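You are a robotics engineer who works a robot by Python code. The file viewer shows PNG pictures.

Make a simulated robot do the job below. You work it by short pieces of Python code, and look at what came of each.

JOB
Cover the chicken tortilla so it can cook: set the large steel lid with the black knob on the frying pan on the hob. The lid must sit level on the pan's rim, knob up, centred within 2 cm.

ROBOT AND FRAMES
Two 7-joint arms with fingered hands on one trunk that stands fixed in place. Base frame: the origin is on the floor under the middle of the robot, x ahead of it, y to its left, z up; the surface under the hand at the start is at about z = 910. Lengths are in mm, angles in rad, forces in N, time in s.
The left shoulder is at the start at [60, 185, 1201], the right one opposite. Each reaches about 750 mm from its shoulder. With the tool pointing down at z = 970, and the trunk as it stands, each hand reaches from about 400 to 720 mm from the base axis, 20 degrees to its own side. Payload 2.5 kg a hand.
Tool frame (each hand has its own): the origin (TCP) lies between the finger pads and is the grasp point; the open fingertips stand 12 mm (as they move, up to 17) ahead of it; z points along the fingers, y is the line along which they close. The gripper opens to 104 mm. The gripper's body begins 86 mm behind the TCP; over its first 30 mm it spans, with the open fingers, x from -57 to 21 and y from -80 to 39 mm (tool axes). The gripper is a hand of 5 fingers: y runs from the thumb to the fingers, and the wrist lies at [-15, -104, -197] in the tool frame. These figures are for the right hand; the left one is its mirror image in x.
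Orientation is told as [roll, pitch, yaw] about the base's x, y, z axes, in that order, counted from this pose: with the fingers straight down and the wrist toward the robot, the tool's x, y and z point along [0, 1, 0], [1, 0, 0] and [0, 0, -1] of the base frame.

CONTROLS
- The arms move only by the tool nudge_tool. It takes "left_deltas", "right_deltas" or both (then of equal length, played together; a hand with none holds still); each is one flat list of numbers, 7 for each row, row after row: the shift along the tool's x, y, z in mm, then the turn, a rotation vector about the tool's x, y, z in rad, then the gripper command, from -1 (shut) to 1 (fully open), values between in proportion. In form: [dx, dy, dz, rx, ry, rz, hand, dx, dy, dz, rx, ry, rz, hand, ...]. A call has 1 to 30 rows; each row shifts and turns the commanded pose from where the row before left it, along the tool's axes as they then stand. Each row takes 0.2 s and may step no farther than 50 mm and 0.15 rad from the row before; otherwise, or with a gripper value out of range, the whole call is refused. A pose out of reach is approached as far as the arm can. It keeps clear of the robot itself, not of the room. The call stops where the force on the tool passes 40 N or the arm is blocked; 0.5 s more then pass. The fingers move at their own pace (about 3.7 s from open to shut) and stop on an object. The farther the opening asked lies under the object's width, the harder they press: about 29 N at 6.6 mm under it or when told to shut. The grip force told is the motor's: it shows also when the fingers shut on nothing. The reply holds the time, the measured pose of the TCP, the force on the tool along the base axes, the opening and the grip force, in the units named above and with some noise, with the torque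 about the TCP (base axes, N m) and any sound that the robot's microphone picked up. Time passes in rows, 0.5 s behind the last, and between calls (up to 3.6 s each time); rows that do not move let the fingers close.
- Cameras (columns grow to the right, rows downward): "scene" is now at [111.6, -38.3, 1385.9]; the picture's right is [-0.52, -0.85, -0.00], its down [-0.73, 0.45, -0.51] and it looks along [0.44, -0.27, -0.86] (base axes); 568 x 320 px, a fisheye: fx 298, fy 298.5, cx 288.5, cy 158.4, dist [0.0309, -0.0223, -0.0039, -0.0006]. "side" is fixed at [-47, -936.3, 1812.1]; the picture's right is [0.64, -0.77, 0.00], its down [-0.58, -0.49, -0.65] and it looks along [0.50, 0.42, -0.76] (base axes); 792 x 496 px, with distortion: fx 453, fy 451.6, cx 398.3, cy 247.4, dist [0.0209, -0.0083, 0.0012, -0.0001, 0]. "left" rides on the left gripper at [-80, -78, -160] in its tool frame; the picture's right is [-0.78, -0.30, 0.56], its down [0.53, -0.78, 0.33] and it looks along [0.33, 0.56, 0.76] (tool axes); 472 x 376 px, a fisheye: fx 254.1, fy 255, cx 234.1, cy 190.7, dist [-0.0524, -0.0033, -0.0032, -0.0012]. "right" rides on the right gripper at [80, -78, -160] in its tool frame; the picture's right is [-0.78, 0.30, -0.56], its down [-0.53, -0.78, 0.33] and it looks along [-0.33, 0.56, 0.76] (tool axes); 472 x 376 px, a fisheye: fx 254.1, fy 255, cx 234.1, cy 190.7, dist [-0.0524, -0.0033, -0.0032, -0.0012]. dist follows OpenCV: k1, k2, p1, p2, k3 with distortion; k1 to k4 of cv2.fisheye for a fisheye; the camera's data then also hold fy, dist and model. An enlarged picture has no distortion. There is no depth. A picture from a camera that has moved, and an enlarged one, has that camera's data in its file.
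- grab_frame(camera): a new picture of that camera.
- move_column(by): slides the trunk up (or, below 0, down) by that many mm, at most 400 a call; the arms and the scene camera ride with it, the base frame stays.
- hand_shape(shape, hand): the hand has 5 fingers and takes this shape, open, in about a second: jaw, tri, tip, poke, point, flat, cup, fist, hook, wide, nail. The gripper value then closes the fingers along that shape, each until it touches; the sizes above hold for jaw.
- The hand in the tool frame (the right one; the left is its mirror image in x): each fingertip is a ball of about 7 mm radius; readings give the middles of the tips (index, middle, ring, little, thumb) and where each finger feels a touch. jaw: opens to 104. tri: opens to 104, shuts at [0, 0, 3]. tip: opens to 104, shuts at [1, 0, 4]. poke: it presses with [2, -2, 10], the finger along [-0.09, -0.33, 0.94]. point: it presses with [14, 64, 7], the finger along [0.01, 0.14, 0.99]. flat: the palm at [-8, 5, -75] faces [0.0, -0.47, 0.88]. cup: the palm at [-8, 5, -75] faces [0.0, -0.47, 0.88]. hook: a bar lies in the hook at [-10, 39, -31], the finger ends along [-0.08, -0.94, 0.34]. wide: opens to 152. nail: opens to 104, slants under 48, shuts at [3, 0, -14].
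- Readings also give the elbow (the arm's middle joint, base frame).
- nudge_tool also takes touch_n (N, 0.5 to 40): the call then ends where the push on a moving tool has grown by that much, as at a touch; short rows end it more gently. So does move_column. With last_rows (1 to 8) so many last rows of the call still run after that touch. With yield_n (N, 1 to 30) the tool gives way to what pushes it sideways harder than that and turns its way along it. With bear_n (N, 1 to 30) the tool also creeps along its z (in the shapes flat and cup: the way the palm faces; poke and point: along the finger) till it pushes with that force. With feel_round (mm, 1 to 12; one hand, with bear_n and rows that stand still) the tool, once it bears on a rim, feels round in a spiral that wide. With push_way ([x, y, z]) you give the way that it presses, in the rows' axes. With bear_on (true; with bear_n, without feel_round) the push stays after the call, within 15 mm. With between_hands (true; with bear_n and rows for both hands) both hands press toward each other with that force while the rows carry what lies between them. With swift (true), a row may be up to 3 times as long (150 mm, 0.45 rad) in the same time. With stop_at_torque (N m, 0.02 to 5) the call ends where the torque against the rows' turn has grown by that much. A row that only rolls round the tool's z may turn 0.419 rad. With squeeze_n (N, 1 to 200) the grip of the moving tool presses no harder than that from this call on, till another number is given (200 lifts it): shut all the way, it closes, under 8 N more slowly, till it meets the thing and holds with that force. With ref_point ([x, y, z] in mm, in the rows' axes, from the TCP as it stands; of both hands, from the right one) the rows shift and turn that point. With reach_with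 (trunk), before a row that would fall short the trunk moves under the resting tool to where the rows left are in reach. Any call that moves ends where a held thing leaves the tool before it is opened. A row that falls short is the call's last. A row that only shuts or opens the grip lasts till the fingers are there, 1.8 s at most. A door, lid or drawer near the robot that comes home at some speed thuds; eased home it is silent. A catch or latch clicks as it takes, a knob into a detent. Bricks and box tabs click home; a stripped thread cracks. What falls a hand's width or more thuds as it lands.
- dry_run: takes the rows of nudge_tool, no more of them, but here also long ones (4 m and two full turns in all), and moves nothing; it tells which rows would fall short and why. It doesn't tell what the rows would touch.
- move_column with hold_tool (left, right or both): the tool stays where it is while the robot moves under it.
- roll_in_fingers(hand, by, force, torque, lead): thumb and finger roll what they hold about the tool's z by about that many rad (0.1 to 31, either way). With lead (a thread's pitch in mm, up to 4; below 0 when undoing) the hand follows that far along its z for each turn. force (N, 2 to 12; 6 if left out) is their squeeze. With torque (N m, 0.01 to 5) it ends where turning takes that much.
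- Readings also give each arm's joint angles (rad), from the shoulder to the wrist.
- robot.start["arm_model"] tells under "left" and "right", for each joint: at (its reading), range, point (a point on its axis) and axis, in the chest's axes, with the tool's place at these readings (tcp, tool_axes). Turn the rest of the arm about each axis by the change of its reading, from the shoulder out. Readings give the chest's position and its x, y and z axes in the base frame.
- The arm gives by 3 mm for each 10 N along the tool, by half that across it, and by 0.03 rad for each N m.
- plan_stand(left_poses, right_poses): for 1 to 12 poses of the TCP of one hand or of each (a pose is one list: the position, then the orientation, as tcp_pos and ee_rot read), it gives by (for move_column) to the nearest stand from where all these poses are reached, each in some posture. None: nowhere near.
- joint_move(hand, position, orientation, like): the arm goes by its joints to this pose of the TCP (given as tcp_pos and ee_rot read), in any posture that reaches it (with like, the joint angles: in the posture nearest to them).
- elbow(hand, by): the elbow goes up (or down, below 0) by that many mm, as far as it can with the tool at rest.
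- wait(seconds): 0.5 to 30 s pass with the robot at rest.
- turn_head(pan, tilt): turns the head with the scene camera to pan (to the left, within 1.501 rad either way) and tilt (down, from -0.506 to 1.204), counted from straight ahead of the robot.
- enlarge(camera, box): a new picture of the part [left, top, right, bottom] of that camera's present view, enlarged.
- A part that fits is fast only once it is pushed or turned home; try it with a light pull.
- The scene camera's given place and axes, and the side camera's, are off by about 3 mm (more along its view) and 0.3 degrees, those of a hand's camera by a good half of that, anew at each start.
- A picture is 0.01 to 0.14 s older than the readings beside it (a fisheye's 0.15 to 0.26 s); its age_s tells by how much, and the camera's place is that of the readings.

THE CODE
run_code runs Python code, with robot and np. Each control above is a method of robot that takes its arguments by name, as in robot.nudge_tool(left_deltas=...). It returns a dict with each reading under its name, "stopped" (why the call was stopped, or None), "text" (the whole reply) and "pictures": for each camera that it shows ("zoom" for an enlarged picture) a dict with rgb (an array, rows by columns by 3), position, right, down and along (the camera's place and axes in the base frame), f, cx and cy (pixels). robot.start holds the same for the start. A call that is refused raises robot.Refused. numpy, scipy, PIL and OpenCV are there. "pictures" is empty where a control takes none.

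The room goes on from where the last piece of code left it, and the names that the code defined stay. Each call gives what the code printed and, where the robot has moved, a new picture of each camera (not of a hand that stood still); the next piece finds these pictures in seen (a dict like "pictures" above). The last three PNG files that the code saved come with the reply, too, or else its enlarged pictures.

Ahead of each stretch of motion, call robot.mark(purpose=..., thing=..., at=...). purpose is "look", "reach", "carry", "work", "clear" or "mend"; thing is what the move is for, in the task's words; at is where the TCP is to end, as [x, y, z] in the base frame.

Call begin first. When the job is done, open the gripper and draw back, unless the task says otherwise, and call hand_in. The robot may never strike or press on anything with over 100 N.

Request:
begin()

```text
The code runs in /workdir/runs/start0.
time: 0.0
left_tcp_pos: [495.2, -29.5, 1158.5]
left_ee_rot: [0.001, 0.003, 0.0]
left_force: [1.1, -0.1, -0.6]
left_ft_torque: [0.0, 0.04, 0.01]
left_finger_gap: 103.6
left_grip_force: 0.0
left_shape: jaw
left_fingertips: [[-6.1, 57.4, 3.2], [11.2, 59.6, 4.5], [27.7, 60.4, 0.7], [42.6, 56.9, -18.4], [0.0, -59.2, 2.3]]
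left_joint angles: [1.864, 0.209, -1.37, 1.491, -1.927, 1.66, -1.911]
left_elbow: [314.2, 221.9, 1281.3]
right_tcp_pos: [292.0, -444.6, 1193.8]
right_ee_rot: [0.002, 0.003, 0.001]
right_force: [-0.9, 0.0, -0.4]
right_ft_torque: [-0.03, 0.01, 0.01]
right_finger_gap: 103.9
right_grip_force: 0.0
right_shape: jaw
right_fingertips: [[6.2, 58.7, 3.0], [-11.4, 59.6, 3.6], [-27.4, 59.0, -0.4], [-43.0, 57.1, -18.5], [-0.4, -58.4, 2.4]]
right_joint angles: [1.159, 2.032, -0.595, 1.815, 1.95, -1.445, -0.026]
right_elbow: [-34.0, -432.5, 1260.2]
trunk travel left (down, up): [-756.0, 94.0]
chest position: [2.2, -4.1, 1200.0]
chest axes: [[1.0, 0.0, -0.0027], [0.0, 1.0, 0.0022], [0.0027, -0.0022, 1.0]]
head pan, tilt: [-0.548, 1.03]
at 0 s; pictures: scene, right, left, side
```

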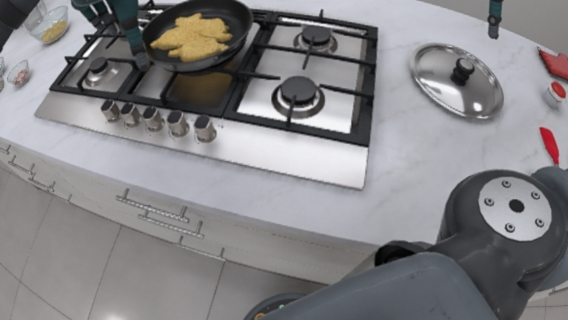

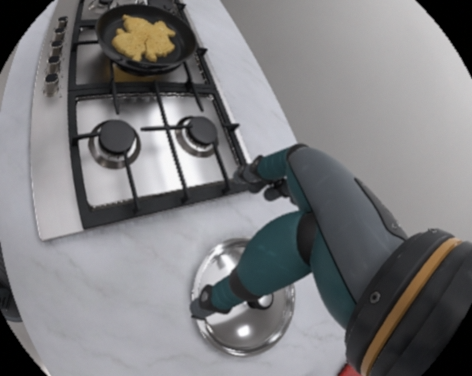

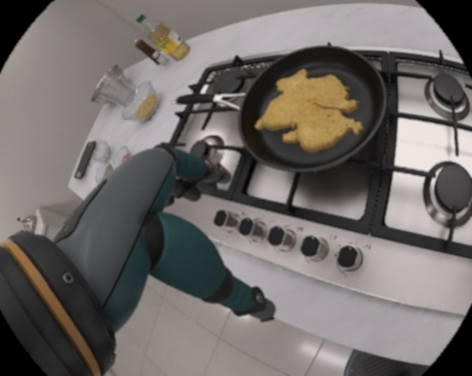

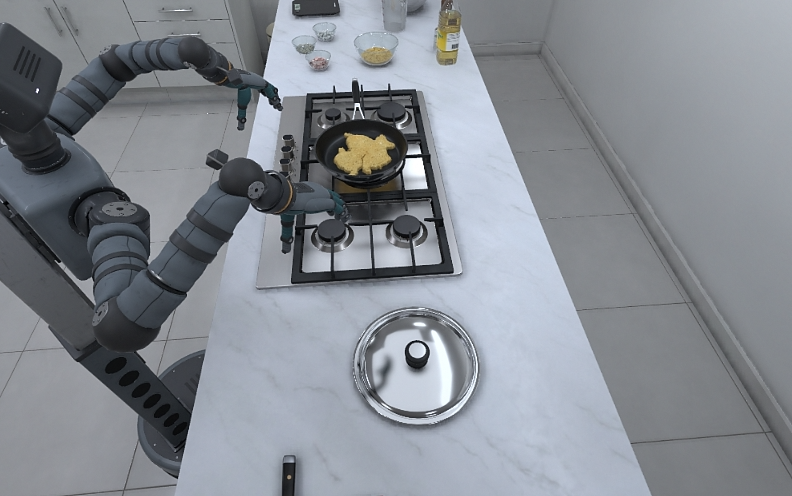

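```python
import numpy as np, cv2
from PIL import Image
S=robot.start
print(S.keys())
for k,v in S['pictures'].items():
    print(k,{a:(b if a!='rgb' else b.shape) for a,b in v.items()})
print(S['arm_model'])
Z={}
def zoom(name,cam,box):
    r=robot.enlarge(camera=cam,box=box)
    p=r['pictures']['zoom']; Z[name]=p
    Image.fromarray(p['rgb']).save(name+'.png')
    print(name,{a:(b if a!='rgb' else b.shape) for a,b in p.items()})
    return p
zoom('side_lid','side',[336,290,496,440])
zoom('side_pan','side',[296,70,426,200])
zoom('scene_lid','scene',[400,25,520,135])
```

```text
dict_keys(['stopped', 'text', 'time', 'left_tcp_pos', 'left_ee_rot', 'left_force', 'left_ft_torque', 'left_finger_gap', 'left_grip_force', 'left_shape', 'left_fingertips', 'left_joint angles', 'left_elbow', 'right_tcp_pos', 'right_ee_rot', 'right_force', 'right_ft_torque', 'right_finger_gap', 'right_grip_force', 'right_shape', 'right_fingertips', 'right_joint angles', 'right_elbow', 'trunk travel left (down, up)', 'chest position', 'chest axes', 'head pan, tilt', 'pictures', 'arm_model'])
scene {'position': array([ 111.6,  -38.3, 1385.9]), 'right': array([-5.211e-01, -8.535e-01, -5.000e-04]), 'down': array([-0.7331,  0.4478, -0.5119]), 'along': array([ 0.4371, -0.2664, -0.859 ]), 'f': 298.0, 'cx': 288.5, 'cy': 158.4, 'fy': 298.5, 'dist': array([ 0.0309, -0.0223, -0.0039, -0.0006]), 'model': 'fisheye', 'age_s': 0.216, 'rgb': (320, 568, 3)}
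right {'position': array([ 212.5, -366.9, 1355.3]), 'right': array([ 0.2955, -0.7782,  0.5542]), 'down': array([-0.7779, -0.5327, -0.3332]), 'along': array([ 0.5545, -0.3326, -0.7628]), 'f': 254.1, 'cx': 234.1, 'cy': 190.7, 'fy': 255.0, 'dist': array([-0.0524, -0.0033, -0.0032, -0.0012]), 'model': 'fisheye', 'age_s': 0.232, 'rgb': (376, 472, 3)}
left {'position': array([ 419.5, -109.7, 1318.1]), 'right': array([-0.2976, -0.7756, -0.5567]), 'down': array([-0.7763,  0.536 , -0.3317]), 'along': array([ 0.5556,  0.3335, -0.7616]), 'f': 254.1, 'cx': 234.1, 'cy': 190.7, 'fy': 255.0, 'dist': array([-0.0524, -0.0033, -0.0032, -0.0012]), 'model': 'fisheye', 'age_s': 0.158, 'rgb': (376, 472, 3)}
side {'position': array([ -47. , -936.3, 1812.1]), 'right': array([ 0.6432, -0.7657,  0.    ]), 'down': array([-0.5796, -0.4869, -0.6535]), 'along': array([ 0.5004,  0.4203, -0.757 ]), 'f': 453.0, 'cx': 398.3, 'cy': 247.4, 'fy': 451.6, 'dist': array([ 0.0209, -0.0083,  0.0012, -0.0001,  0.    ]), 'model': 'radial', 'age_s': 0.036, 'rgb': (496, 792, 3)}
{'left': {'at': [1.86436, 0.20996, -1.36921, 1.49016, -1.92649, 1.65946, -1.91183], 'range': [[-1.15192, 2.96706], [-0.40143, 2.56563], [-2.56563, 2.56563], [0.03491, 2.51327], [-2.86234, 2.86234], [-2.00713, 2.00713], [-3.00197, 3.00197]], 'point': [[56.8, 127.4, -0.2], [56.8, 187.6, -0.3], [132.5, 204.5, 22.8], [312.1, 224.9, 81.7], [347.8, 154.1, 109.5], [384.5, -8.5, 157.2], [417.8, -8.7, 113.4]], 'axis': [[0.0, -1.0, 0.0022], [-0.2919, 0.0021, 0.9564], [-0.9355, -0.209, -0.2851], [0.3259, -0.1978, -0.9245], [-0.2117, 0.9378, -0.2753], [0.7502, 0.3364, 0.5692], [-0.6052, 0.0027, 0.7961]], 'slides': [False, False, False, False, False, False, False], 'tcp': [489.8, -24.2, -39.5], 'tool_axes': [[0.0, 1.0, -0.0034], [1.0, 0.0, 0.0043], [0.0043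, -0.0034, -1.0]]}, 'right': {'at': [1.1589, 2.03121, -0.59586, 1.81462, 1.94971, -1.44461, -0.02635], 'range': [[-1.15192, 2.96706], [-0.40143, 2.56563], [-2.56563, 2.56563], [0.03491, 2.51327], [-2.86234, 2.86234], [-2.00713, 2.00713], [-3.00197, 3.00197]], 'point': [[56.8, -122.2, 0.4], [56.8, -182.4, 0.5], [23.7, -254.9, 15.0], [-37.5, -429.1, 60.0], [29.0, -449.7, 107.0], [179.1, -454.0, 193.7], [212.4, -454.1, 149.9]], 'axis': [[0.0, -1.0, 0.0022], [-0.3979, -0.002, -0.9174], [-0.4076, -0.8955, 0.1788], [-0.457, 0.3695, 0.8091], [0.8656, -0.0246, 0.5001], [-0.0211, -0.9997, -0.0125], [0.6052, -0.0028, -0.7961]], 'slides': [False, False, False, False, False, False, False], 'tcp': [284.4, -439.6, -3.2], 'tool_axes': [[0.0001, 1.0, -0.0034], [1.0, -0.0001, 0.0042], [0.0042, -0.0034, -1.0]]}}
side_lid {'position': array([ -47. , -936.3, 1812.1]), 'right': array([ 0.6432, -0.7657,  0.    ]), 'down': array([-0.5796, -0.4869, -0.6535]), 'along': array([ 0.5004,  0.4203, -0.757 ]), 'f': 1508.5, 'cx': 337.1, 'cy': -142.1, 'age_s': 0.036, 'rgb': (498, 792, 3)}
side_pan {'position': array([ -47. , -936.3, 1812.1]), 'right': array([ 0.6432, -0.7657,  0.    ]), 'down': array([-0.5796, -0.4869, -0.6535]), 'along': array([ 0.5004,  0.4203, -0.757 ]), 'f': 1733.7, 'cx': 538.5, 'cy': 679.9, 'age_s': 0.036, 'rgb': (498, 792, 3)}
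scene_lid {'position': array([ 111.6,  -38.3, 1385.9]), 'right': array([-5.211e-01, -8.535e-01, -5.000e-04]), 'down': array([-0.7331,  0.4478, -0.5119]), 'along': array([ 0.4371, -0.2664, -0.859 ]), 'f': 840.8, 'cx': -329.6, 'cy': 576.4, 'age_s': 0.216, 'rgb': (568, 568, 3)}
at 0 s; pictures: side_lid.png, side_pan.png, scene_lid.png
```

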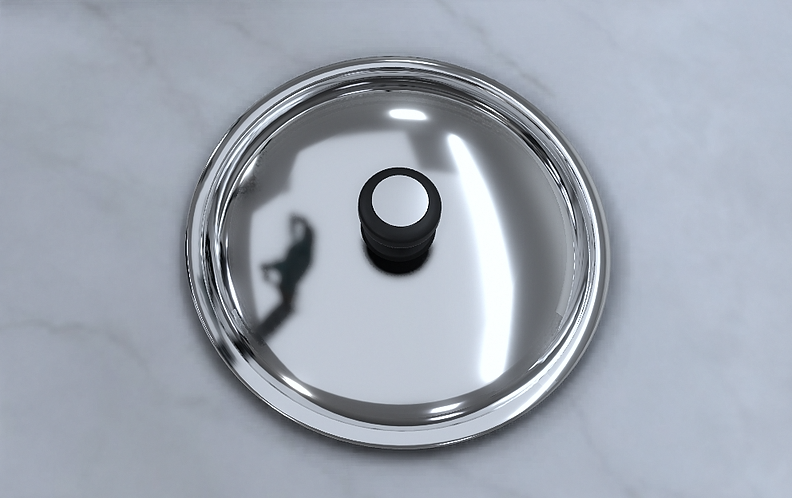

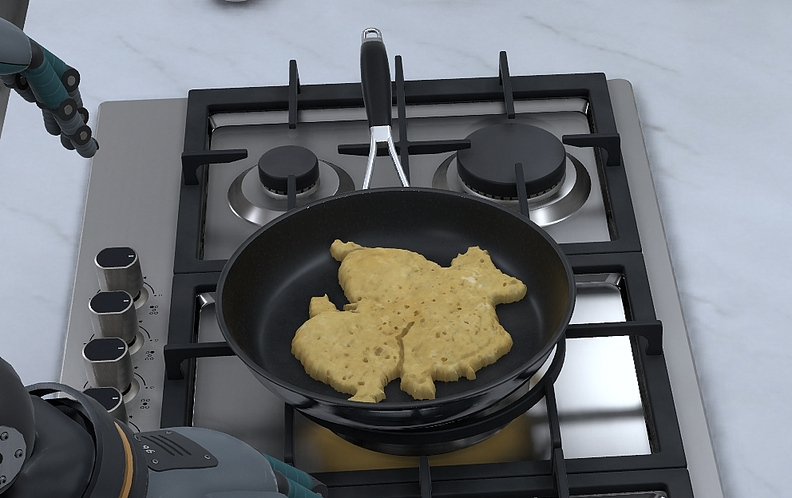

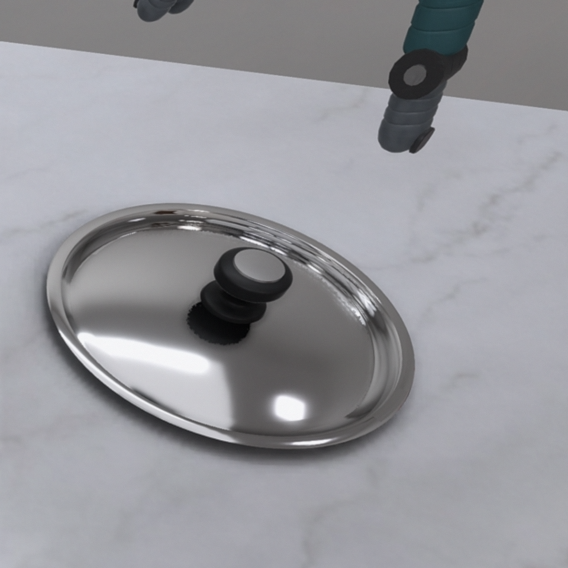

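```python
zoom('scene_pan','scene',[135,0,265,85])
zoom('left_pan','left',[228,30,398,185])
zoom('right_pan','right',[85,0,205,90])
```

```text
scene_pan {'position': array([ 111.6,  -38.3, 1385.9]), 'right': array([-5.211e-01, -8.535e-01, -5.000e-04]), 'down': array([-0.7331,  0.4478, -0.5119]), 'along': array([ 0.4371, -0.2664, -0.859 ]), 'f': 1040.4, 'cx': 651.5, 'cy': 750.2, 'age_s': 0.216, 'rgb': (568, 568, 3)}
left_pan {'position': array([ 419.5, -109.7, 1318.1]), 'right': array([-0.2976, -0.7756, -0.5567]), 'down': array([-0.7763,  0.536 , -0.3317]), 'along': array([ 0.5556,  0.3335, -0.7616]), 'f': 456.1, 'cx': 12.9, 'cy': 465.0, 'age_s': 0.158, 'rgb': (472, 472, 3)}
right_pan {'position': array([ 212.5, -366.9, 1355.3]), 'right': array([ 0.2955, -0.7782,  0.5542]), 'down': array([-0.7779, -0.5327, -0.3332]), 'along': array([ 0.5545, -0.3326, -0.7628]), 'f': 543.7, 'cx': 538.7, 'cy': 694.1, 'age_s': 0.232, 'rgb': (472, 472, 3)}
at 0 s; pictures: scene_pan.png, left_pan.png, right_pan.png
```

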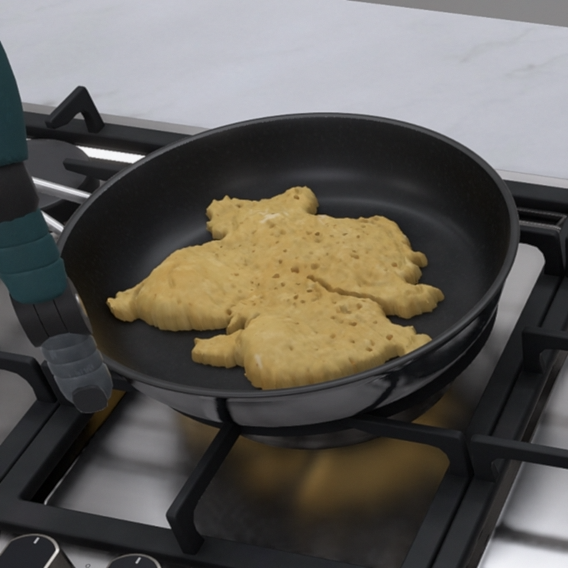

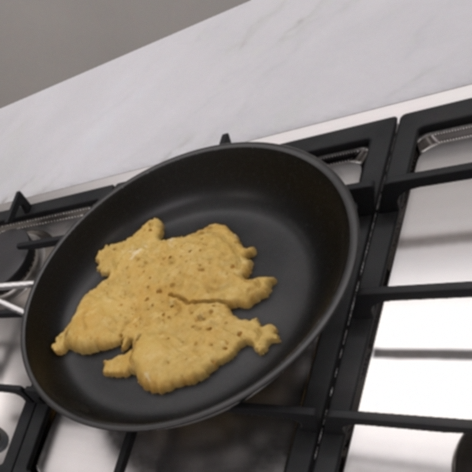

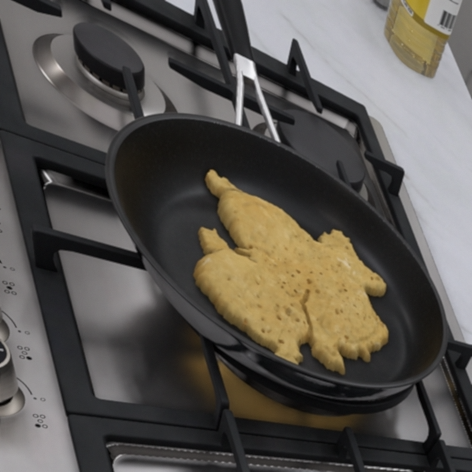

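```python
zoom('scene_knob','scene',[438,48,488,98])
zoom('side_knob','side',[392,330,442,380])
zoom('right_lid','right',[180,230,310,365])
```

```text
scene_knob {'position': array([ 111.6,  -38.3, 1385.9]), 'right': array([-5.211e-01, -8.535e-01, -5.000e-04]), 'down': array([-0.7331,  0.4478, -0.5119]), 'along': array([ 0.4371, -0.2664, -0.859 ]), 'f': 2060.5, 'cx': -1138.0, 'cy': 984.8, 'age_s': 0.216, 'rgb': (568, 568, 3)}
side_knob {'position': array([ -47. , -936.3, 1812.1]), 'right': array([ 0.6432, -0.7657,  0.    ]), 'down': array([-0.5796, -0.4869, -0.6535]), 'along': array([ 0.5004,  0.4203, -0.757 ]), 'f': 4523.1, 'cx': 209.5, 'cy': -826.4, 'age_s': 0.036, 'rgb': (498, 792, 3)}
right_lid {'position': array([ 212.5, -366.9, 1355.3]), 'right': array([ 0.2955, -0.7782,  0.5542]), 'down': array([-0.7779, -0.5327, -0.3332]), 'along': array([ 0.5545, -0.3326, -0.7628]), 'f': 641.8, 'cx': 197.7, 'cy': -100.3, 'age_s': 0.232, 'rgb': (472, 472, 3)}
at 0 s; pictures: scene_knob.png, side_knob.png, right_lid.png
```

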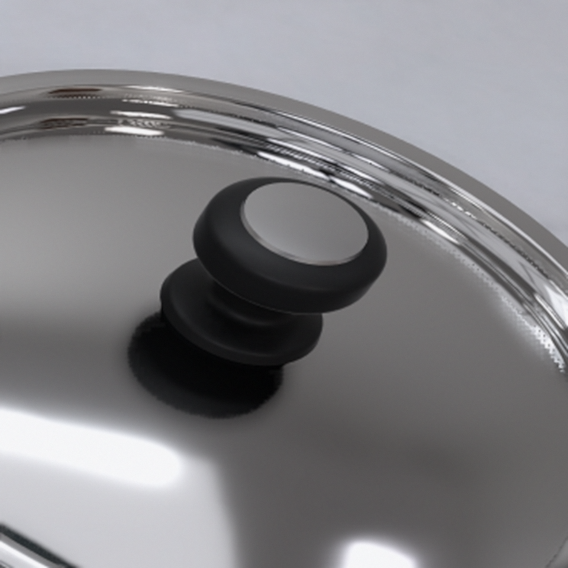

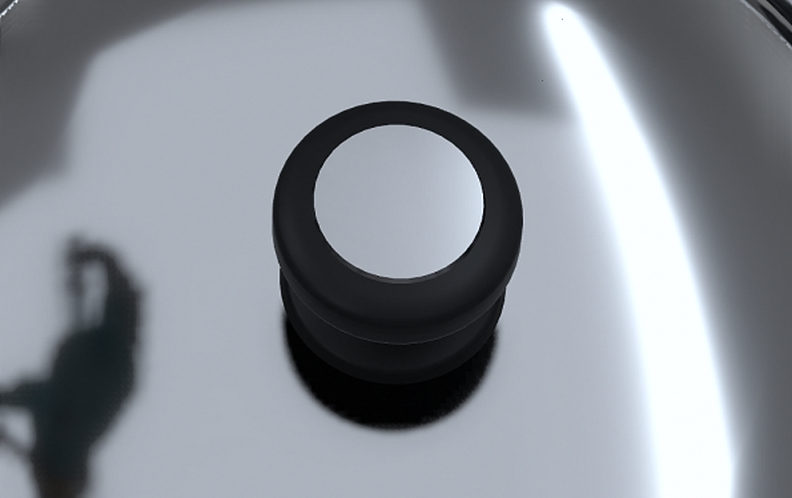

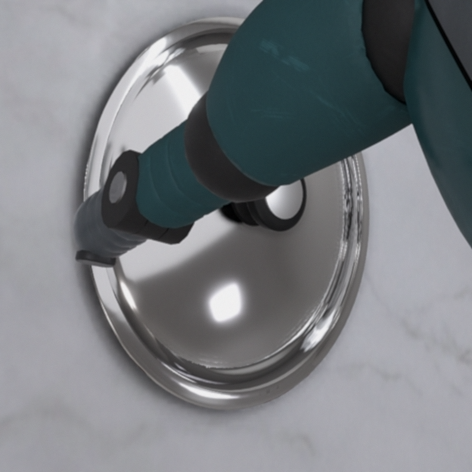

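```python
from scipy.optimize import least_squares
def ray(p,u,v):
    d=p['along']+p['right']*(u-p['cx'])/p['f']+p['down']*(v-p['cy'])/p.get('fy',p['f'])
    return np.array(p['position'],float),d/np.linalg.norm(d)
def onz(p,u,v,z):
    o,d=ray(p,u,v); return o+d*(z-o[2])/d[2]
def proj(p,X):
    X=np.atleast_2d(X)-p['position']
    a=X@p['along']
    return np.c_[p['cx']+p['f']*(X@p['right'])/a,p['cy']+p.get('fy',p['f'])*(X@p['down'])/a]
def tri(obs):
    A=np.zeros((3,3));b=np.zeros(3);L=[]
    for n,u,v in obs:
        o,d=ray(Z[n],u,v);M=np.eye(3)-np.outer(d,d);A+=M;b+=M@o;L.append((o,M))
    X=np.linalg.solve(A,b)
    return X,[np.linalg.norm(M@(X-o)).round(1) for o,M in L]
def fitc(pts,x0):
    def res(x):
        r=[]
        for n,L in pts.items():
            for u,v in L:
                P=onz(Z[n],u,v,x[2]); r.append(np.hypot(P[0]-x[0],P[1]-x[1])-x[3])
        return np.array(r)
    s=least_squares(res,x0); return s.x.round(1),np.sqrt(np.mean(s.fun**2)).round(2)
print('knob top',tri([('scene_knob',304,222),('side_knob',399,202)]))
lidpts={'side_lid':[(396,56),(185,255),(610,262),(400,450),(250,105),(540,100),(242,385),(560,380)],
 'scene_lid':[(47,285),(175,203),(415,365),(300,448),(100,222),(300,231),(380,291),(130,394),(200,433),(380,426)],
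 'right_lid':[(210,17),(140,52),(98,125),(84,190),(100,305),(160,388),(225,410),(300,380),(355,295),(368,215)]}
print('lid',fitc(lidpts,[350,-600,920,115]))
panpts={'side_pan':[(215,297),(395,187),(576,290),(400,409),(290,209),(510,209),(275,378),(530,364)],
'scene_pan':[(325,113),(520,225),(250,397),(200,133),(450,139),(100,187),(480,311),(380,373),(140,379)],
'left_pan':[(250,142),(358,230),(21,335),(130,431),(150,167),(320,160),(60,240),(325,325),(230,405),(50,405)],
'right_pan':[(105,165),(170,113),(447,335),(380,390),(300,153),(400,237),(145,258),(240,345)]}
print('pan',fitc(panpts,[650,-50,1000,115]))
for n in panpts:
    for z in (990,1000,1010):
        P=np.array([onz(Z[n],u,v,z) for u,v in panpts[n]])
        s=least_squares(lambda x:np.hypot(P[:,0]-x[0],P[:,1]-x[1])-x[2],[650,-50,110]); print(n,z,s.x.round(1),np.abs(s.fun).max().round(1))
for n in lidpts:
    for z in (910,920,930):
        P=np.array([onz(Z[n],u,v,z) for u,v in lidpts[n]])
        s=least_squares(lambda x:np.hypot(P[:,0]-x[0],P[:,1]-x[1])-x[2],[350,-600,110]); print(n,z,s.x.round(1),np.abs(s.fun).max().round(1))
```

```text
knob top (array([ 323.32895866, -677.65936575,  969.14487295]), [np.float64(1.9), np.float64(1.9)])
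lid (array([ 322.6, -677.5,  926.1,  134.8]), np.float64(2.0))
pan (array([ 715.8, -157.9, 1009.1,  136.5]), np.float64(3.37))
side_pan 990 [ 732.7 -136.6  139.7] 3.5
side_pan 1000 [ 723.2 -146.3  138. ] 3.4
side_pan 1010 [ 713.7 -156.   136.3] 3.4
scene_pan 990 [ 750.1 -161.5  144.4] 1.1
scene_pan 1000 [ 733.9 -158.4  140.8] 1.1
scene_pan 1010 [ 717.8 -155.3  137.1] 1.1
left_pan 990 [ 736.4 -161.3  144.9] 1.0
left_pan 1000 [ 726.8 -159.7  140.5] 1.0
left_pan 1010 [ 717.1 -158.2  136.1] 1.0
right_pan 990 [ 737.4 -150.9  143.6] 2.5
right_pan 1000 [ 723.  -156.8  139.6] 2.5
right_pan 1010 [ 708.6 -162.7  135.7] 2.4
side_lid 910 [ 328.1 -672.7  138.6] 3.9
side_lid 920 [ 323.9 -675.6  137.1] 3.8
side_lid 930 [ 319.7 -678.6  135.6] 3.8
scene_lid 910 [ 330.8 -700.3  139.2] 3.6
scene_lid 920 [ 326.2 -686.4  136.3] 3.5
scene_lid 930 [ 321.6 -672.5  133.4] 3.4
right_lid 910 [ 326.2 -688.5  138.9] 1.0
right_lid 920 [ 323.7 -681.3  135.8] 1.0
right_lid 930 [ 321.1 -674.   132.6] 1.0
at 0 s; pictures: none, as the robot has not moved
```

```python
def circ(c,r,z,n=200):
    t=np.linspace(0,2*np.pi,n); return np.c_[c[0]+r*np.cos(t),c[1]+r*np.sin(t),np.full(n,z)]
def overlay(p,curves,step=2):
    im=p['rgb'].copy()
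    for C,col in curves:
        for q in proj(p,C)[::step]:
            if np.all(np.abs(q)<5000): cv2.circle(im,(int(round(q[0])),int(round(q[1]))),1,col,-1)
    return im
def hcat(ims):
    h=max(i.shape[0] for i in ims)
    return np.hstack([np.pad(i,((0,h-i.shape[0]),(0,0),(0,0))) for i in ims])
pan=[(circ((716,-157.5),136.3,1010),(255,0,0))]
Image.fromarray(hcat([overlay(Z[n],pan) for n in ('side_pan','scene_pan','left_pan')])).save('o1.png')
ims=[]
for n,uv in (('scene_knob',(304,222)),('side_knob',(399,202))):
    c=onz(Z[n],*uv,969); print(c)
    ims.append(overlay(Z[n],[(circ(c,17.5,969),(255,0,0)),(circ(c,25.8,962),(0,255,0)),(circ(c,24.5,955),(0,255,255)),(circ(c,23.5,937),(255,255,0))],3))
Image.fromarray(hcat(ims)).save('o2.png')
lid=[(circ((322.6,-677.5),134.8,926),(255,0,0))]
Image.fromarray(hcat([overlay(Z[n],lid) for n in ('side_lid','scene_lid','right_lid')])).save('o3.png')
```

```text
[ 325.58377663 -679.03252371  969.        ]
[ 321.27267972 -677.93252109  969.        ]
at 0 s; pictures: o1.png, o2.png, o3.png
```

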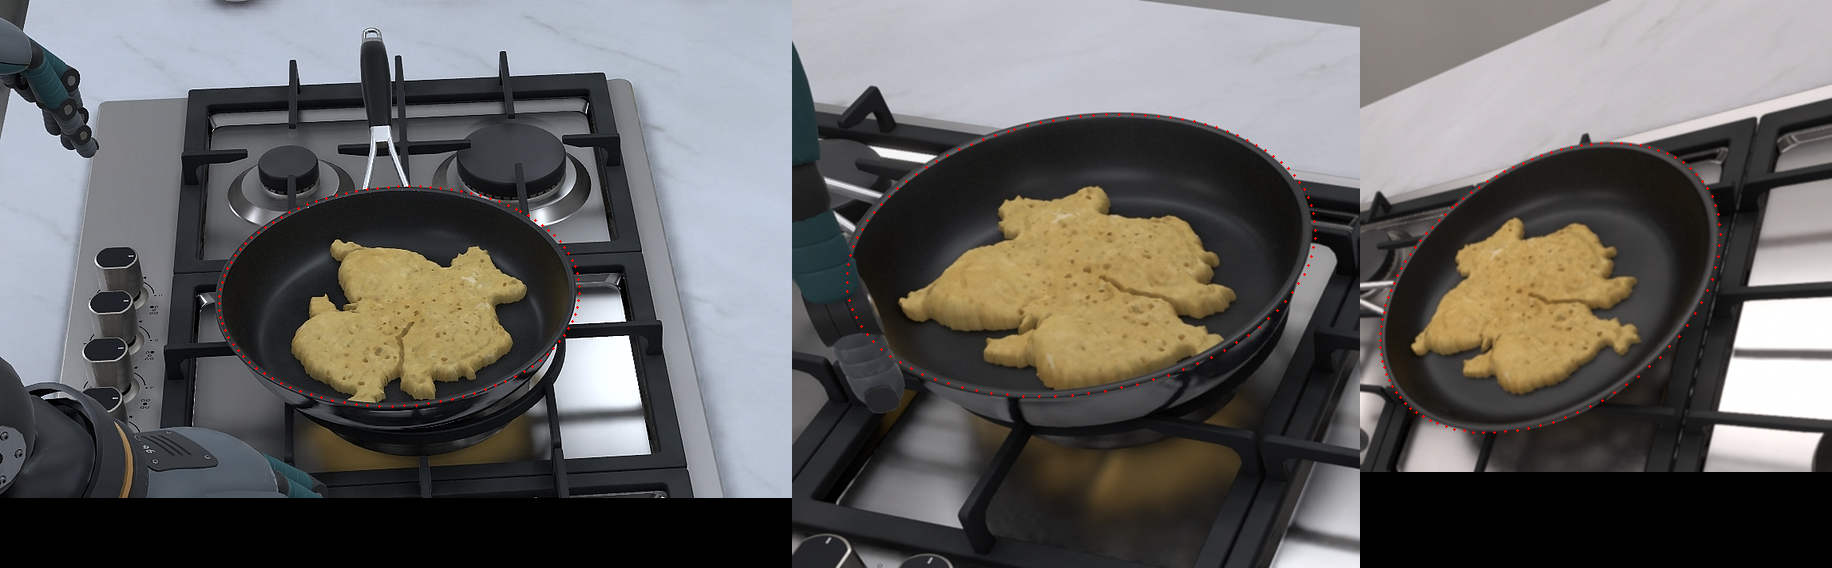

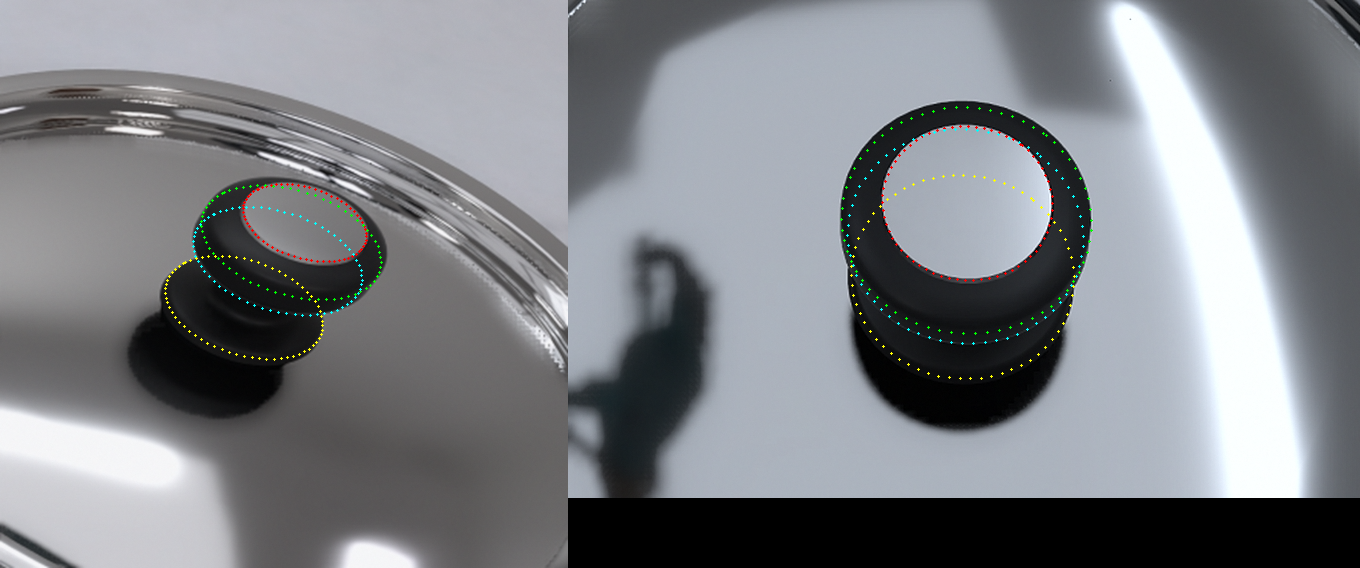

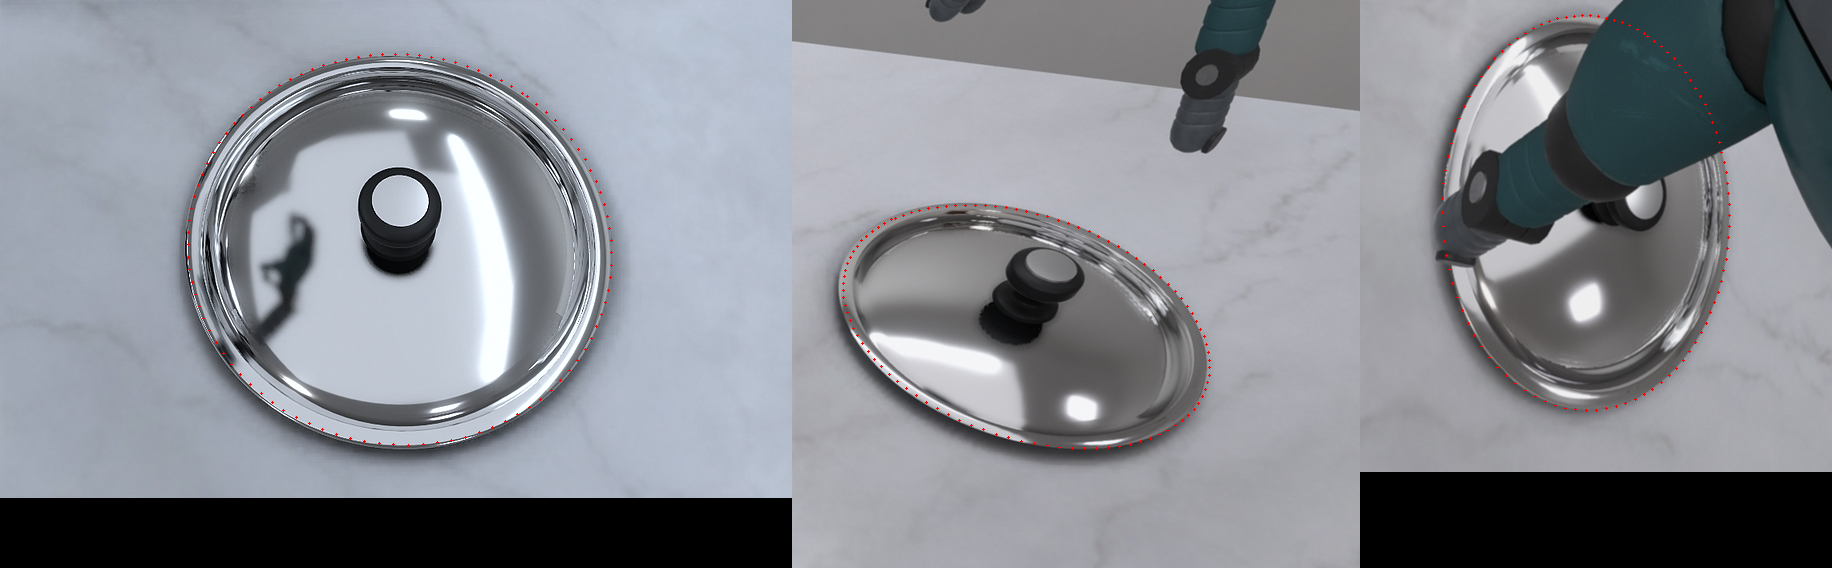

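```python
from scipy.spatial.transform import Rotation as Rot, Slerp
np.set_printoptions(precision=3,suppress=True)
R0=np.array([[0,1,0],[1,0,0],[0,0,-1.]]).T
def R_of(e): return Rot.from_euler('xyz',e).as_matrix()@R0
def e_of(R): return Rot.from_matrix(R@R0.T).as_euler('xyz')
def Rz(a): return Rot.from_euler('z',a).as_matrix()
W=np.array([-15,-104,-197.])
def lean(pitch,roll,heading):
    # up vector in tool frame; heading = direction wrist->TCP in the base's xy plane (deg)
    p,r=np.radians([pitch,roll]); u=np.array([np.sin(r)*np.cos(p),np.sin(p),-np.cos(r)*np.cos(p)])
    a=R0@u; ax=np.cross(a,[0,0,1]); ang=np.arccos(a[2])
    R=(Rot.from_rotvec(ax/np.linalg.norm(ax)*ang).as_matrix() if ang>1e-6 else np.eye(3))@R0
    w=R@W
    return Rz(np.radians(heading)-np.arctan2(-w[1],-w[0]))@R
def rows_of(poses,start):
    p,R=start; out=[]
    for q,Q,g in poses:
        out+=list(R.T@(np.array(q)-p))+list(Rot.from_matrix(R.T@Q).as_rotvec())+[g]
        p,R=np.array(q,float),Q
    return [float(x) for x in out]
cur=(np.array(S['right_tcp_pos'],float),R_of(S['right_ee_rot']))
for pr in [(0,0),(5,15),(7,20),(9,20)]:
    Rg=lean(*pr,-35); Rp=lean(*pr,2.5)
    print(pr,'wrist off',Rp@W,e_of(Rg),e_of(Rp))
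    poses=[([323,-678,1030],Rg,1),([323,-678,952],Rg,1),([323,-678,1060],Rg,1),([560,-420,1090],lean(*pr,-15),1),([716,-157,1085],Rp,1),([716,-157,1038],Rp,1),([724,-157,1038],Rp,1),([732,-157,1038],Rp,1)]
    r=robot.dry_run(right_deltas=rows_of(poses,cur)); print(r['text'])
zoom('side_hand','side',[255,165,365,265]);zoom('side_lhand','side',[205,55,295,140]);
```

```text
(0, 0) wrist off [-104.976   -4.583  197.   ] [ 0.     0.    -0.754] [ 0.   0.  -0.1]
right hand would fall short: row 5, 6, 7, 8 (row 5: the arm is stretched; short by 55.0 mm and 0.052 rad; no clear posture reaches the last pose from here; it does with the tool turned by [-0.052, -0.524, 0.0] rad about the base axes; with reach_with the robot looks for a place from which the rows are in reach)
right fingertips at the last pose, as now bent (base frame): [[789.0, -157.0, 1037.0], [788.0, -174.0, 1036.0], [786.0, -191.0, 1040.0], [783.0, -205.0, 1059.0], [672.0, -151.0, 1037.0]]
(5, 15) wrist off [-136.44    -5.957  176.632] [ 0.262 -0.087 -1.111] [ 0.262 -0.087 -0.456]
right hand would fall short: row 8 (row 8: the arm is stretched; short by 8.0 mm and 0.0 rad; no clear posture reaches the last pose from here; it does with the tool turned by [0.175, -0.489, -0.07] rad about the base axes; with reach_with the robot looks for a place from which the rows are in reach)
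right fingertips at the last pose, as now bent (base frame): [[785.0, -177.0, 1043.0], [779.0, -192.0, 1038.0], [772.0, -207.0, 1038.0], [760.0, -223.0, 1052.0], [678.0, -131.0, 1032.0]]
(7, 20) wrist off [-149.199   -6.514  165.973] [ 0.349 -0.122 -1.188] [ 0.349 -0.122 -0.533]
every row is in reach
right fingertips at the last pose, as now bent (base frame): [[783.0, -181.0, 1046.0], [777.0, -195.0, 1039.0], [768.0, -210.0, 1037.0], [755.0, -226.0, 1050.0], [680.0, -127.0, 1030.0]]
(9, 20) wrist off [-154.017   -6.725  161.504] [ 0.349 -0.157 -1.168] [ 0.349 -0.157 -0.513]
every row is in reach
right fingertips at the last pose, as now bent (base frame): [[784.0, -179.0, 1048.0], [778.0, -194.0, 1041.0], [769.0, -209.0, 1039.0], [756.0, -225.0, 1052.0], [680.0, -128.0, 1028.0]]
side_hand {'position': array([ -47. , -936.3, 1812.1]), 'right': array([ 0.643, -0.766,  0.   ]), 'down': array([-0.58 , -0.487, -0.653]), 'along': array([ 0.5  ,  0.42 , -0.757]), 'f': 2249.0, 'cx': 833.3, 'cy': 410.4, 'age_s': 0.036, 'rgb': (498, 792, 3)}
side_lhand {'position': array([ -47. , -936.3, 1812.1]), 'right': array([ 0.643, -0.766,  0.   ]), 'down': array([-0.58 , -0.487, -0.653]), 'along': array([ 0.5  ,  0.42 , -0.757]), 'f': 2652.6, 'cx': 1261.0, 'cy': 1126.9, 'age_s': 0.036, 'rgb': (498, 792, 3)}
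at 0 s; pictures: scene, side, side_hand.png, side_lhand.png
```

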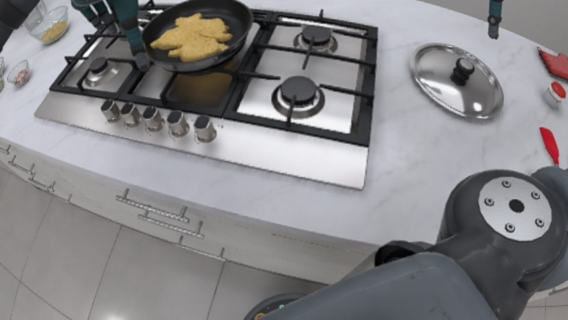

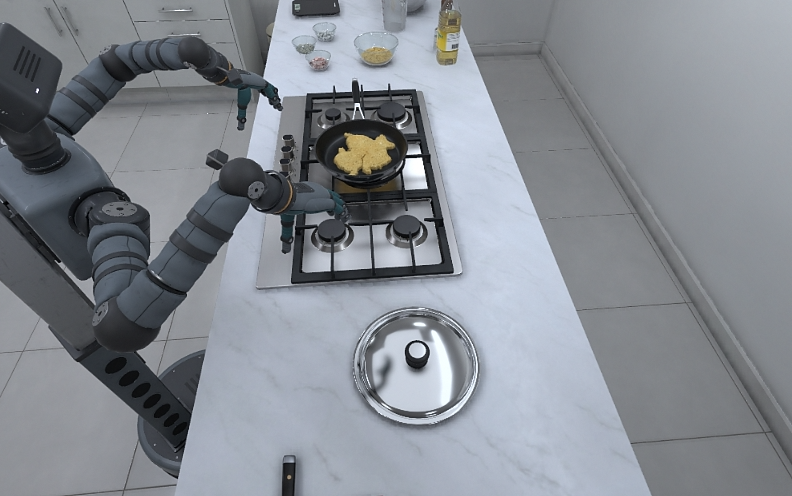

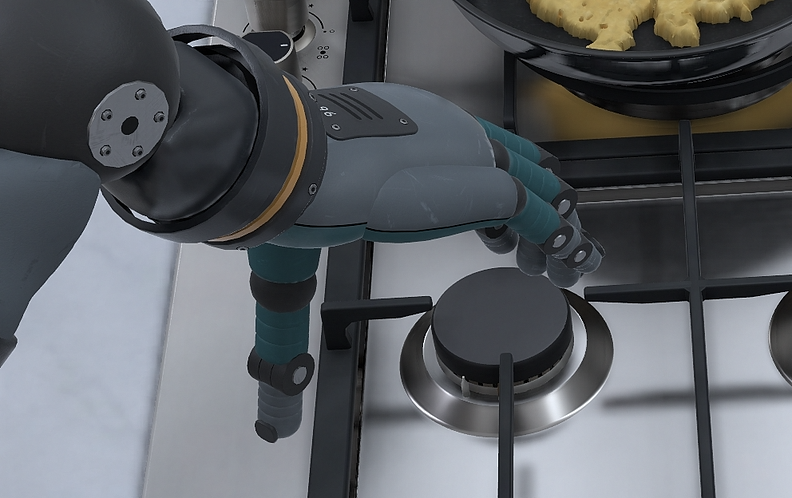

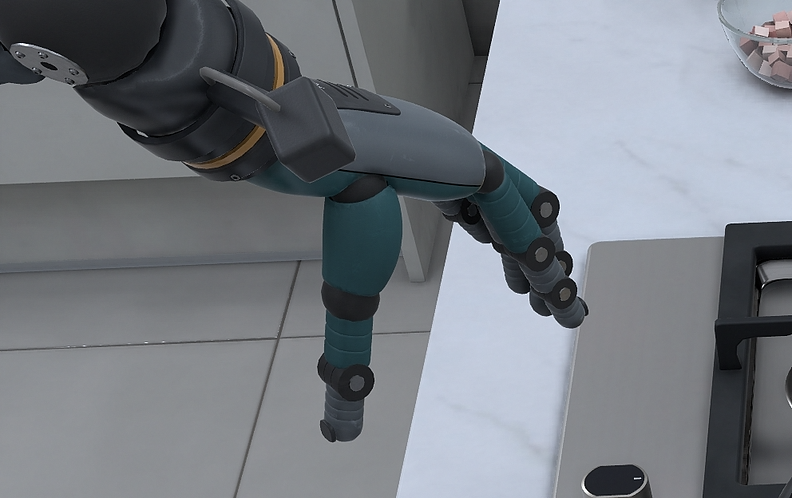

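```python
LE=(6,18)
Rg=lean(*LE,-28); Rp=lean(*LE,2.5)
knob=np.array([323.,-677.7,958.])
def tcp_for(knob,R,z):
    # TCP at height z so that the knob's head middle has tool x=-4, and lies midway along y
    A=np.array([R[:,0],R[:,1],[0,0,1.]]); d=np.linalg.solve(A,[-4,0,knob[2]-z]); return knob-d
G=tcp_for(knob,Rg,954); print(G)
def ease(n):
    t=np.linspace(0,1,n+1)[1:]; return (1-np.cos(np.pi*t))/2
def bez(P,s):
    P=[np.array(p,float) for p in P]
    def f(t):
        Q=P
        while len(Q)>1: Q=[a*(1-t)+b*t for a,b in zip(Q[:-1],Q[1:])]
        return Q[0]
    T=np.linspace(0,1,400); C=np.array([f(t) for t in T]); L=np.r_[0,np.cumsum(np.linalg.norm(np.diff(C,axis=0),axis=1))]
    return [f(np.interp(x*L[-1],L,T)) for x in s]
def slerp(A,B,s): return Slerp([0,1],Rot.from_matrix([A,B]))(np.clip(s,0,1)).as_matrix()
pre=G+[0,0,55]
s=ease(14)
P=bez([cur[0],cur[0]+[10,-110,-30],pre+[0,0,90],pre],s)
poses=[(p,R,1-0.3*x) for p,R,x in zip(P,slerp(cur[1],Rg,s),s)]
rows=rows_of(poses,cur); A=np.array(rows).reshape(-1,7)
print(np.linalg.norm(A[:,:3],axis=1).max(),np.linalg.norm(A[:,3:6],axis=1).max())
d=robot.dry_run(right_deltas=rows); print(d['text'])
if 'every row is in reach' in d['text']:
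    robot.mark(purpose='reach',thing='large steel lid with the black knob',at=[float(x) for x in G])
    r=robot.nudge_tool(right_deltas=rows); print(r['text']); cur=(pre,Rg)
```

```text
[ 327.964 -675.266  954.   ]
35.22109269147031 0.11916513556268686
every row is in reach
right fingertips at the last pose, as now bent (base frame): [[361.0, -721.0, 1016.0], [348.0, -730.0, 1010.0], [333.0, -739.0, 1008.0], [314.0, -747.0, 1021.0], [297.0, -624.0, 1002.0]]
time: 4.0
left_tcp_pos: [495.0, -29.2, 1158.7]
left_ee_rot: [0.001, 0.003, 0.0]
left_force: [-0.9, 0.8, 0.7]
left_ft_torque: [0.01, -0.03, 0.01]
left_finger_gap: 103.6
left_grip_force: 0.0
left_shape: jaw
left_fingertips: [[-6.1, 57.4, 3.2], [11.2, 59.6, 4.5], [27.7, 60.4, 0.7], [42.6, 56.9, -18.4], [0.0, -59.2, 2.3]]
left_joint angles: [1.864, 0.213, -1.368, 1.492, -1.925, 1.66, -1.913]
left_elbow: [316.6, 224.9, 1279.9]
right_tcp_pos: [325.7, -675.2, 1010.5]
right_ee_rot: [0.314, -0.105, -1.036]
right_force: [-1.2, 0.2, -0.3]
right_ft_torque: [-0.02, -0.02, 0.01]
right_finger_gap: 89.4
right_grip_force: 0.1
right_shape: jaw
right_fingertips: [[5.9, 50.8, 4.5], [-11.2, 51.3, 4.1], [-27.6, 52.3, 0.5], [-42.9, 52.0, -17.2], [0.7, -51.9, 3.1]]
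right_joint angles: [1.086, 1.904, -1.388, 1.316, 1.669, -0.538, 0.607]
right_elbow: [-0.9, -447.7, 1238.2]
right joints allow a turn about the tool's z of: [1.571, 0.0]
trunk travel left (down, up): [-756.0, 94.0]
chest position: [2.9, -4.0, 1201.2]
chest axes: [[1.0, 0.0, -0.0028], [0.0, 1.0, 0.0028], [0.0028, -0.0028, 1.0]]
head pan, tilt: [-0.548, 1.03]
at 4 s; pictures: scene, right, side
```

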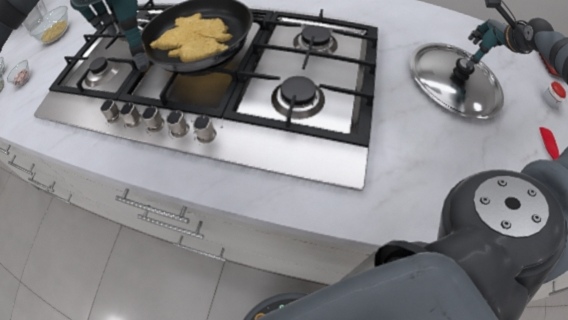

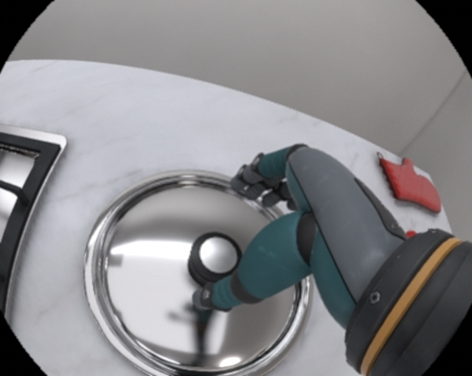

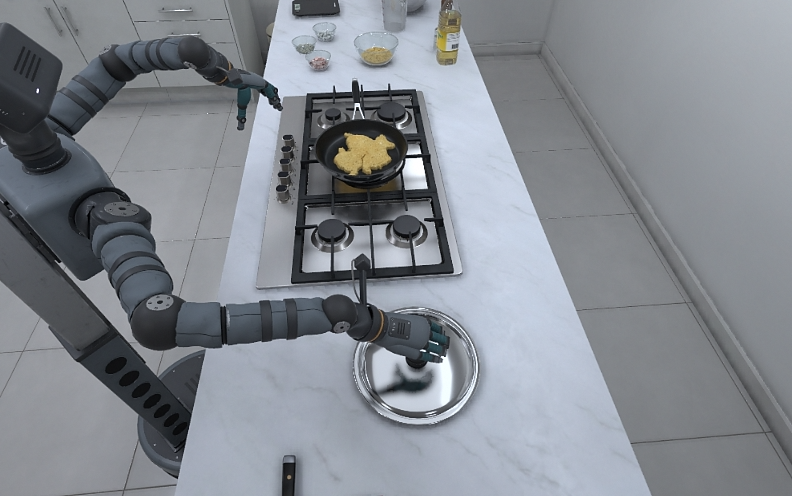

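```python
zoom('right_knob','right',[175,215,255,295]); zoom('scene_knob2','scene',[430,15,520,100]); zoom('side_knob2','side',[372,300,462,390]);
print(proj(Z['right_knob'],[323,-677.7,969]),proj(Z['scene_knob2'],[323,-677.7,969]))
Rm=R_of(r['right_ee_rot']); tips=np.array(r['right_tcp_pos'])+np.array(r['right_fingertips'])@Rm.T
print(proj(Z['scene_knob2'],tips),proj(Z['side_knob2'],tips),proj(Z['right_knob'],tips))
```

```text
right_knob {'position': array([ 299.6, -577.8, 1179.2]), 'right': array([-0.648, -0.692,  0.319]), 'down': array([-0.717,  0.413, -0.562]), 'along': array([ 0.257, -0.593, -0.763]), 'f': 1338.8, 'cx': 347.5, 'cy': -128.5, 'age_s': 0.243, 'rgb': (472, 472, 3)}
scene_knob2 {'position': array([ 111.7,  -39.1, 1385.9]), 'right': array([-0.521, -0.854, -0.001]), 'down': array([-0.733,  0.448, -0.512]), 'along': array([ 0.437, -0.266, -0.859]), 'f': 999.5, 'cx': -517.3, 'cy': 725.7, 'age_s': 0.228, 'rgb': (568, 568, 3)}
side_knob2 {'position': array([ -47. , -936.3, 1812.1]), 'right': array([ 0.643, -0.766,  0.   ]), 'down': array([-0.58 , -0.487, -0.653]), 'along': array([ 0.5  ,  0.42 , -0.757]), 'f': 2511.1, 'cx': 292.4, 'cy': -292.2, 'age_s': 0.014, 'rgb': (498, 792, 3)}
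[[270.153 228.254]] [[184.054 358.72 ]]
[[222.168 244.012]
 [245.951 258.165]
 [273.954 267.403]
 [323.895 260.348]
 [195.755 361.704]] [[546.409 209.644]
 [543.693 257.22 ]
 [541.986 302.009]
 [534.283 337.208]
 [263.391 197.212]] [[ 375.581 -159.357]
 [ 454.798 -108.023]
 [ 540.065  -69.032]
 [ 677.103  -51.722]
 [ 178.924  489.498]]
at 4 s; pictures: right_knob.png, scene_knob2.png, side_knob2.png
```

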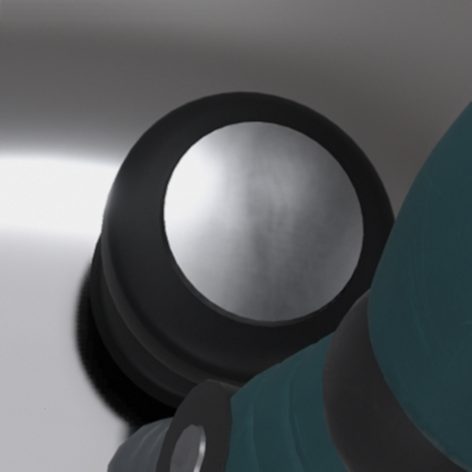

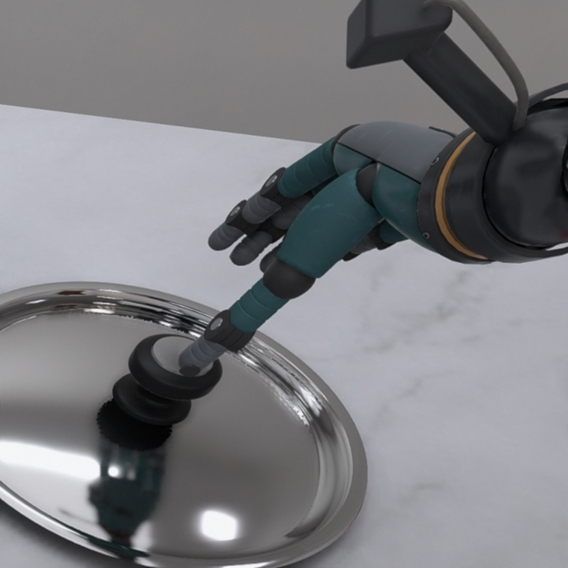

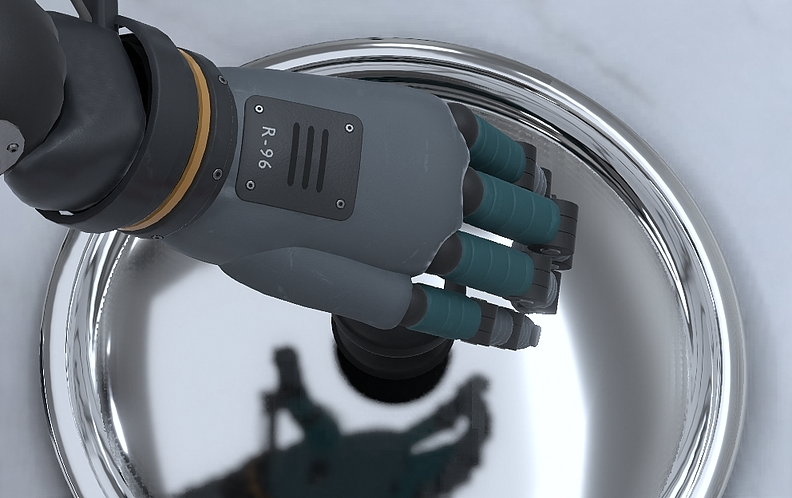

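```python
print(tri([('scene_knob',304,222),('side_knob',399,202),('right_knob',263,222)]))
print(tri([('side_knob',399,202),('right_knob',263,222)]))
print(tri([('scene_knob',304,222),('right_knob',263,222)]))
def disc_edge(n,c,thr):
    g=cv2.GaussianBlur(cv2.cvtColor(Z[n]['rgb'],cv2.COLOR_RGB2GRAY),(3,3),0).astype(float)
    from scipy.ndimage import map_coordinates
    out=[]
    for a in np.linspace(0,2*np.pi,72,endpoint=False):
        rr=np.arange(10,130,0.25); u=c[0]+rr*np.cos(a); v=c[1]+rr*np.sin(a)
        I=map_coordinates(g,[v,u],order=1); k=np.argmax(I<thr)
        lo=max(k-28,0); k=lo+np.argmin(np.gradient(I)[lo:k+8]); out.append((u[k],v[k]))
    return out
for n,c in (('scene_knob',(304,222)),('side_knob',(399,202)),('right_knob',(263,222))):
    E=disc_edge(n,c,60)
    for z in (965,969,973):
        P=np.array([onz(Z[n],u,v,z) for u,v in E])
        s=least_squares(lambda x:np.hypot(P[:,0]-x[0],P[:,1]-x[1])-x[2],[323,-677,17],loss='soft_l1',f_scale=0.2); print(n,z,s.x.round(2),np.abs(s.fun).max().round(2))
```

```text
(array([ 323.812, -677.604,  968.921]), [np.float64(1.6), np.float64(2.3), np.float64(0.8)])
(array([ 323.541, -677.691,  966.972]), [np.float64(1.4), np.float64(1.4)])
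(array([ 324.545, -676.538,  970.678]), [np.float64(0.2), np.float64(0.2)])
scene_knob 965 [ 327.37 -684.61   18.64] 13.28
scene_knob 969 [ 325.32 -678.47   18.46] 13.16
scene_knob 973 [ 323.27 -672.33   18.28] 13.03
side_knob 965 [ 323.25 -676.32   17.56] 0.19
side_knob 969 [ 321.5  -677.55   17.47] 0.18
side_knob 973 [ 319.75 -678.78   17.39] 0.18
right_knob 965 [ 325.5  -680.25   17.77] 0.11
right_knob 969 [ 325.01 -678.33   17.44] 0.1
right_knob 973 [ 324.53 -676.42   17.11] 0.1
at 4 s; pictures: none, as the robot has not moved
```

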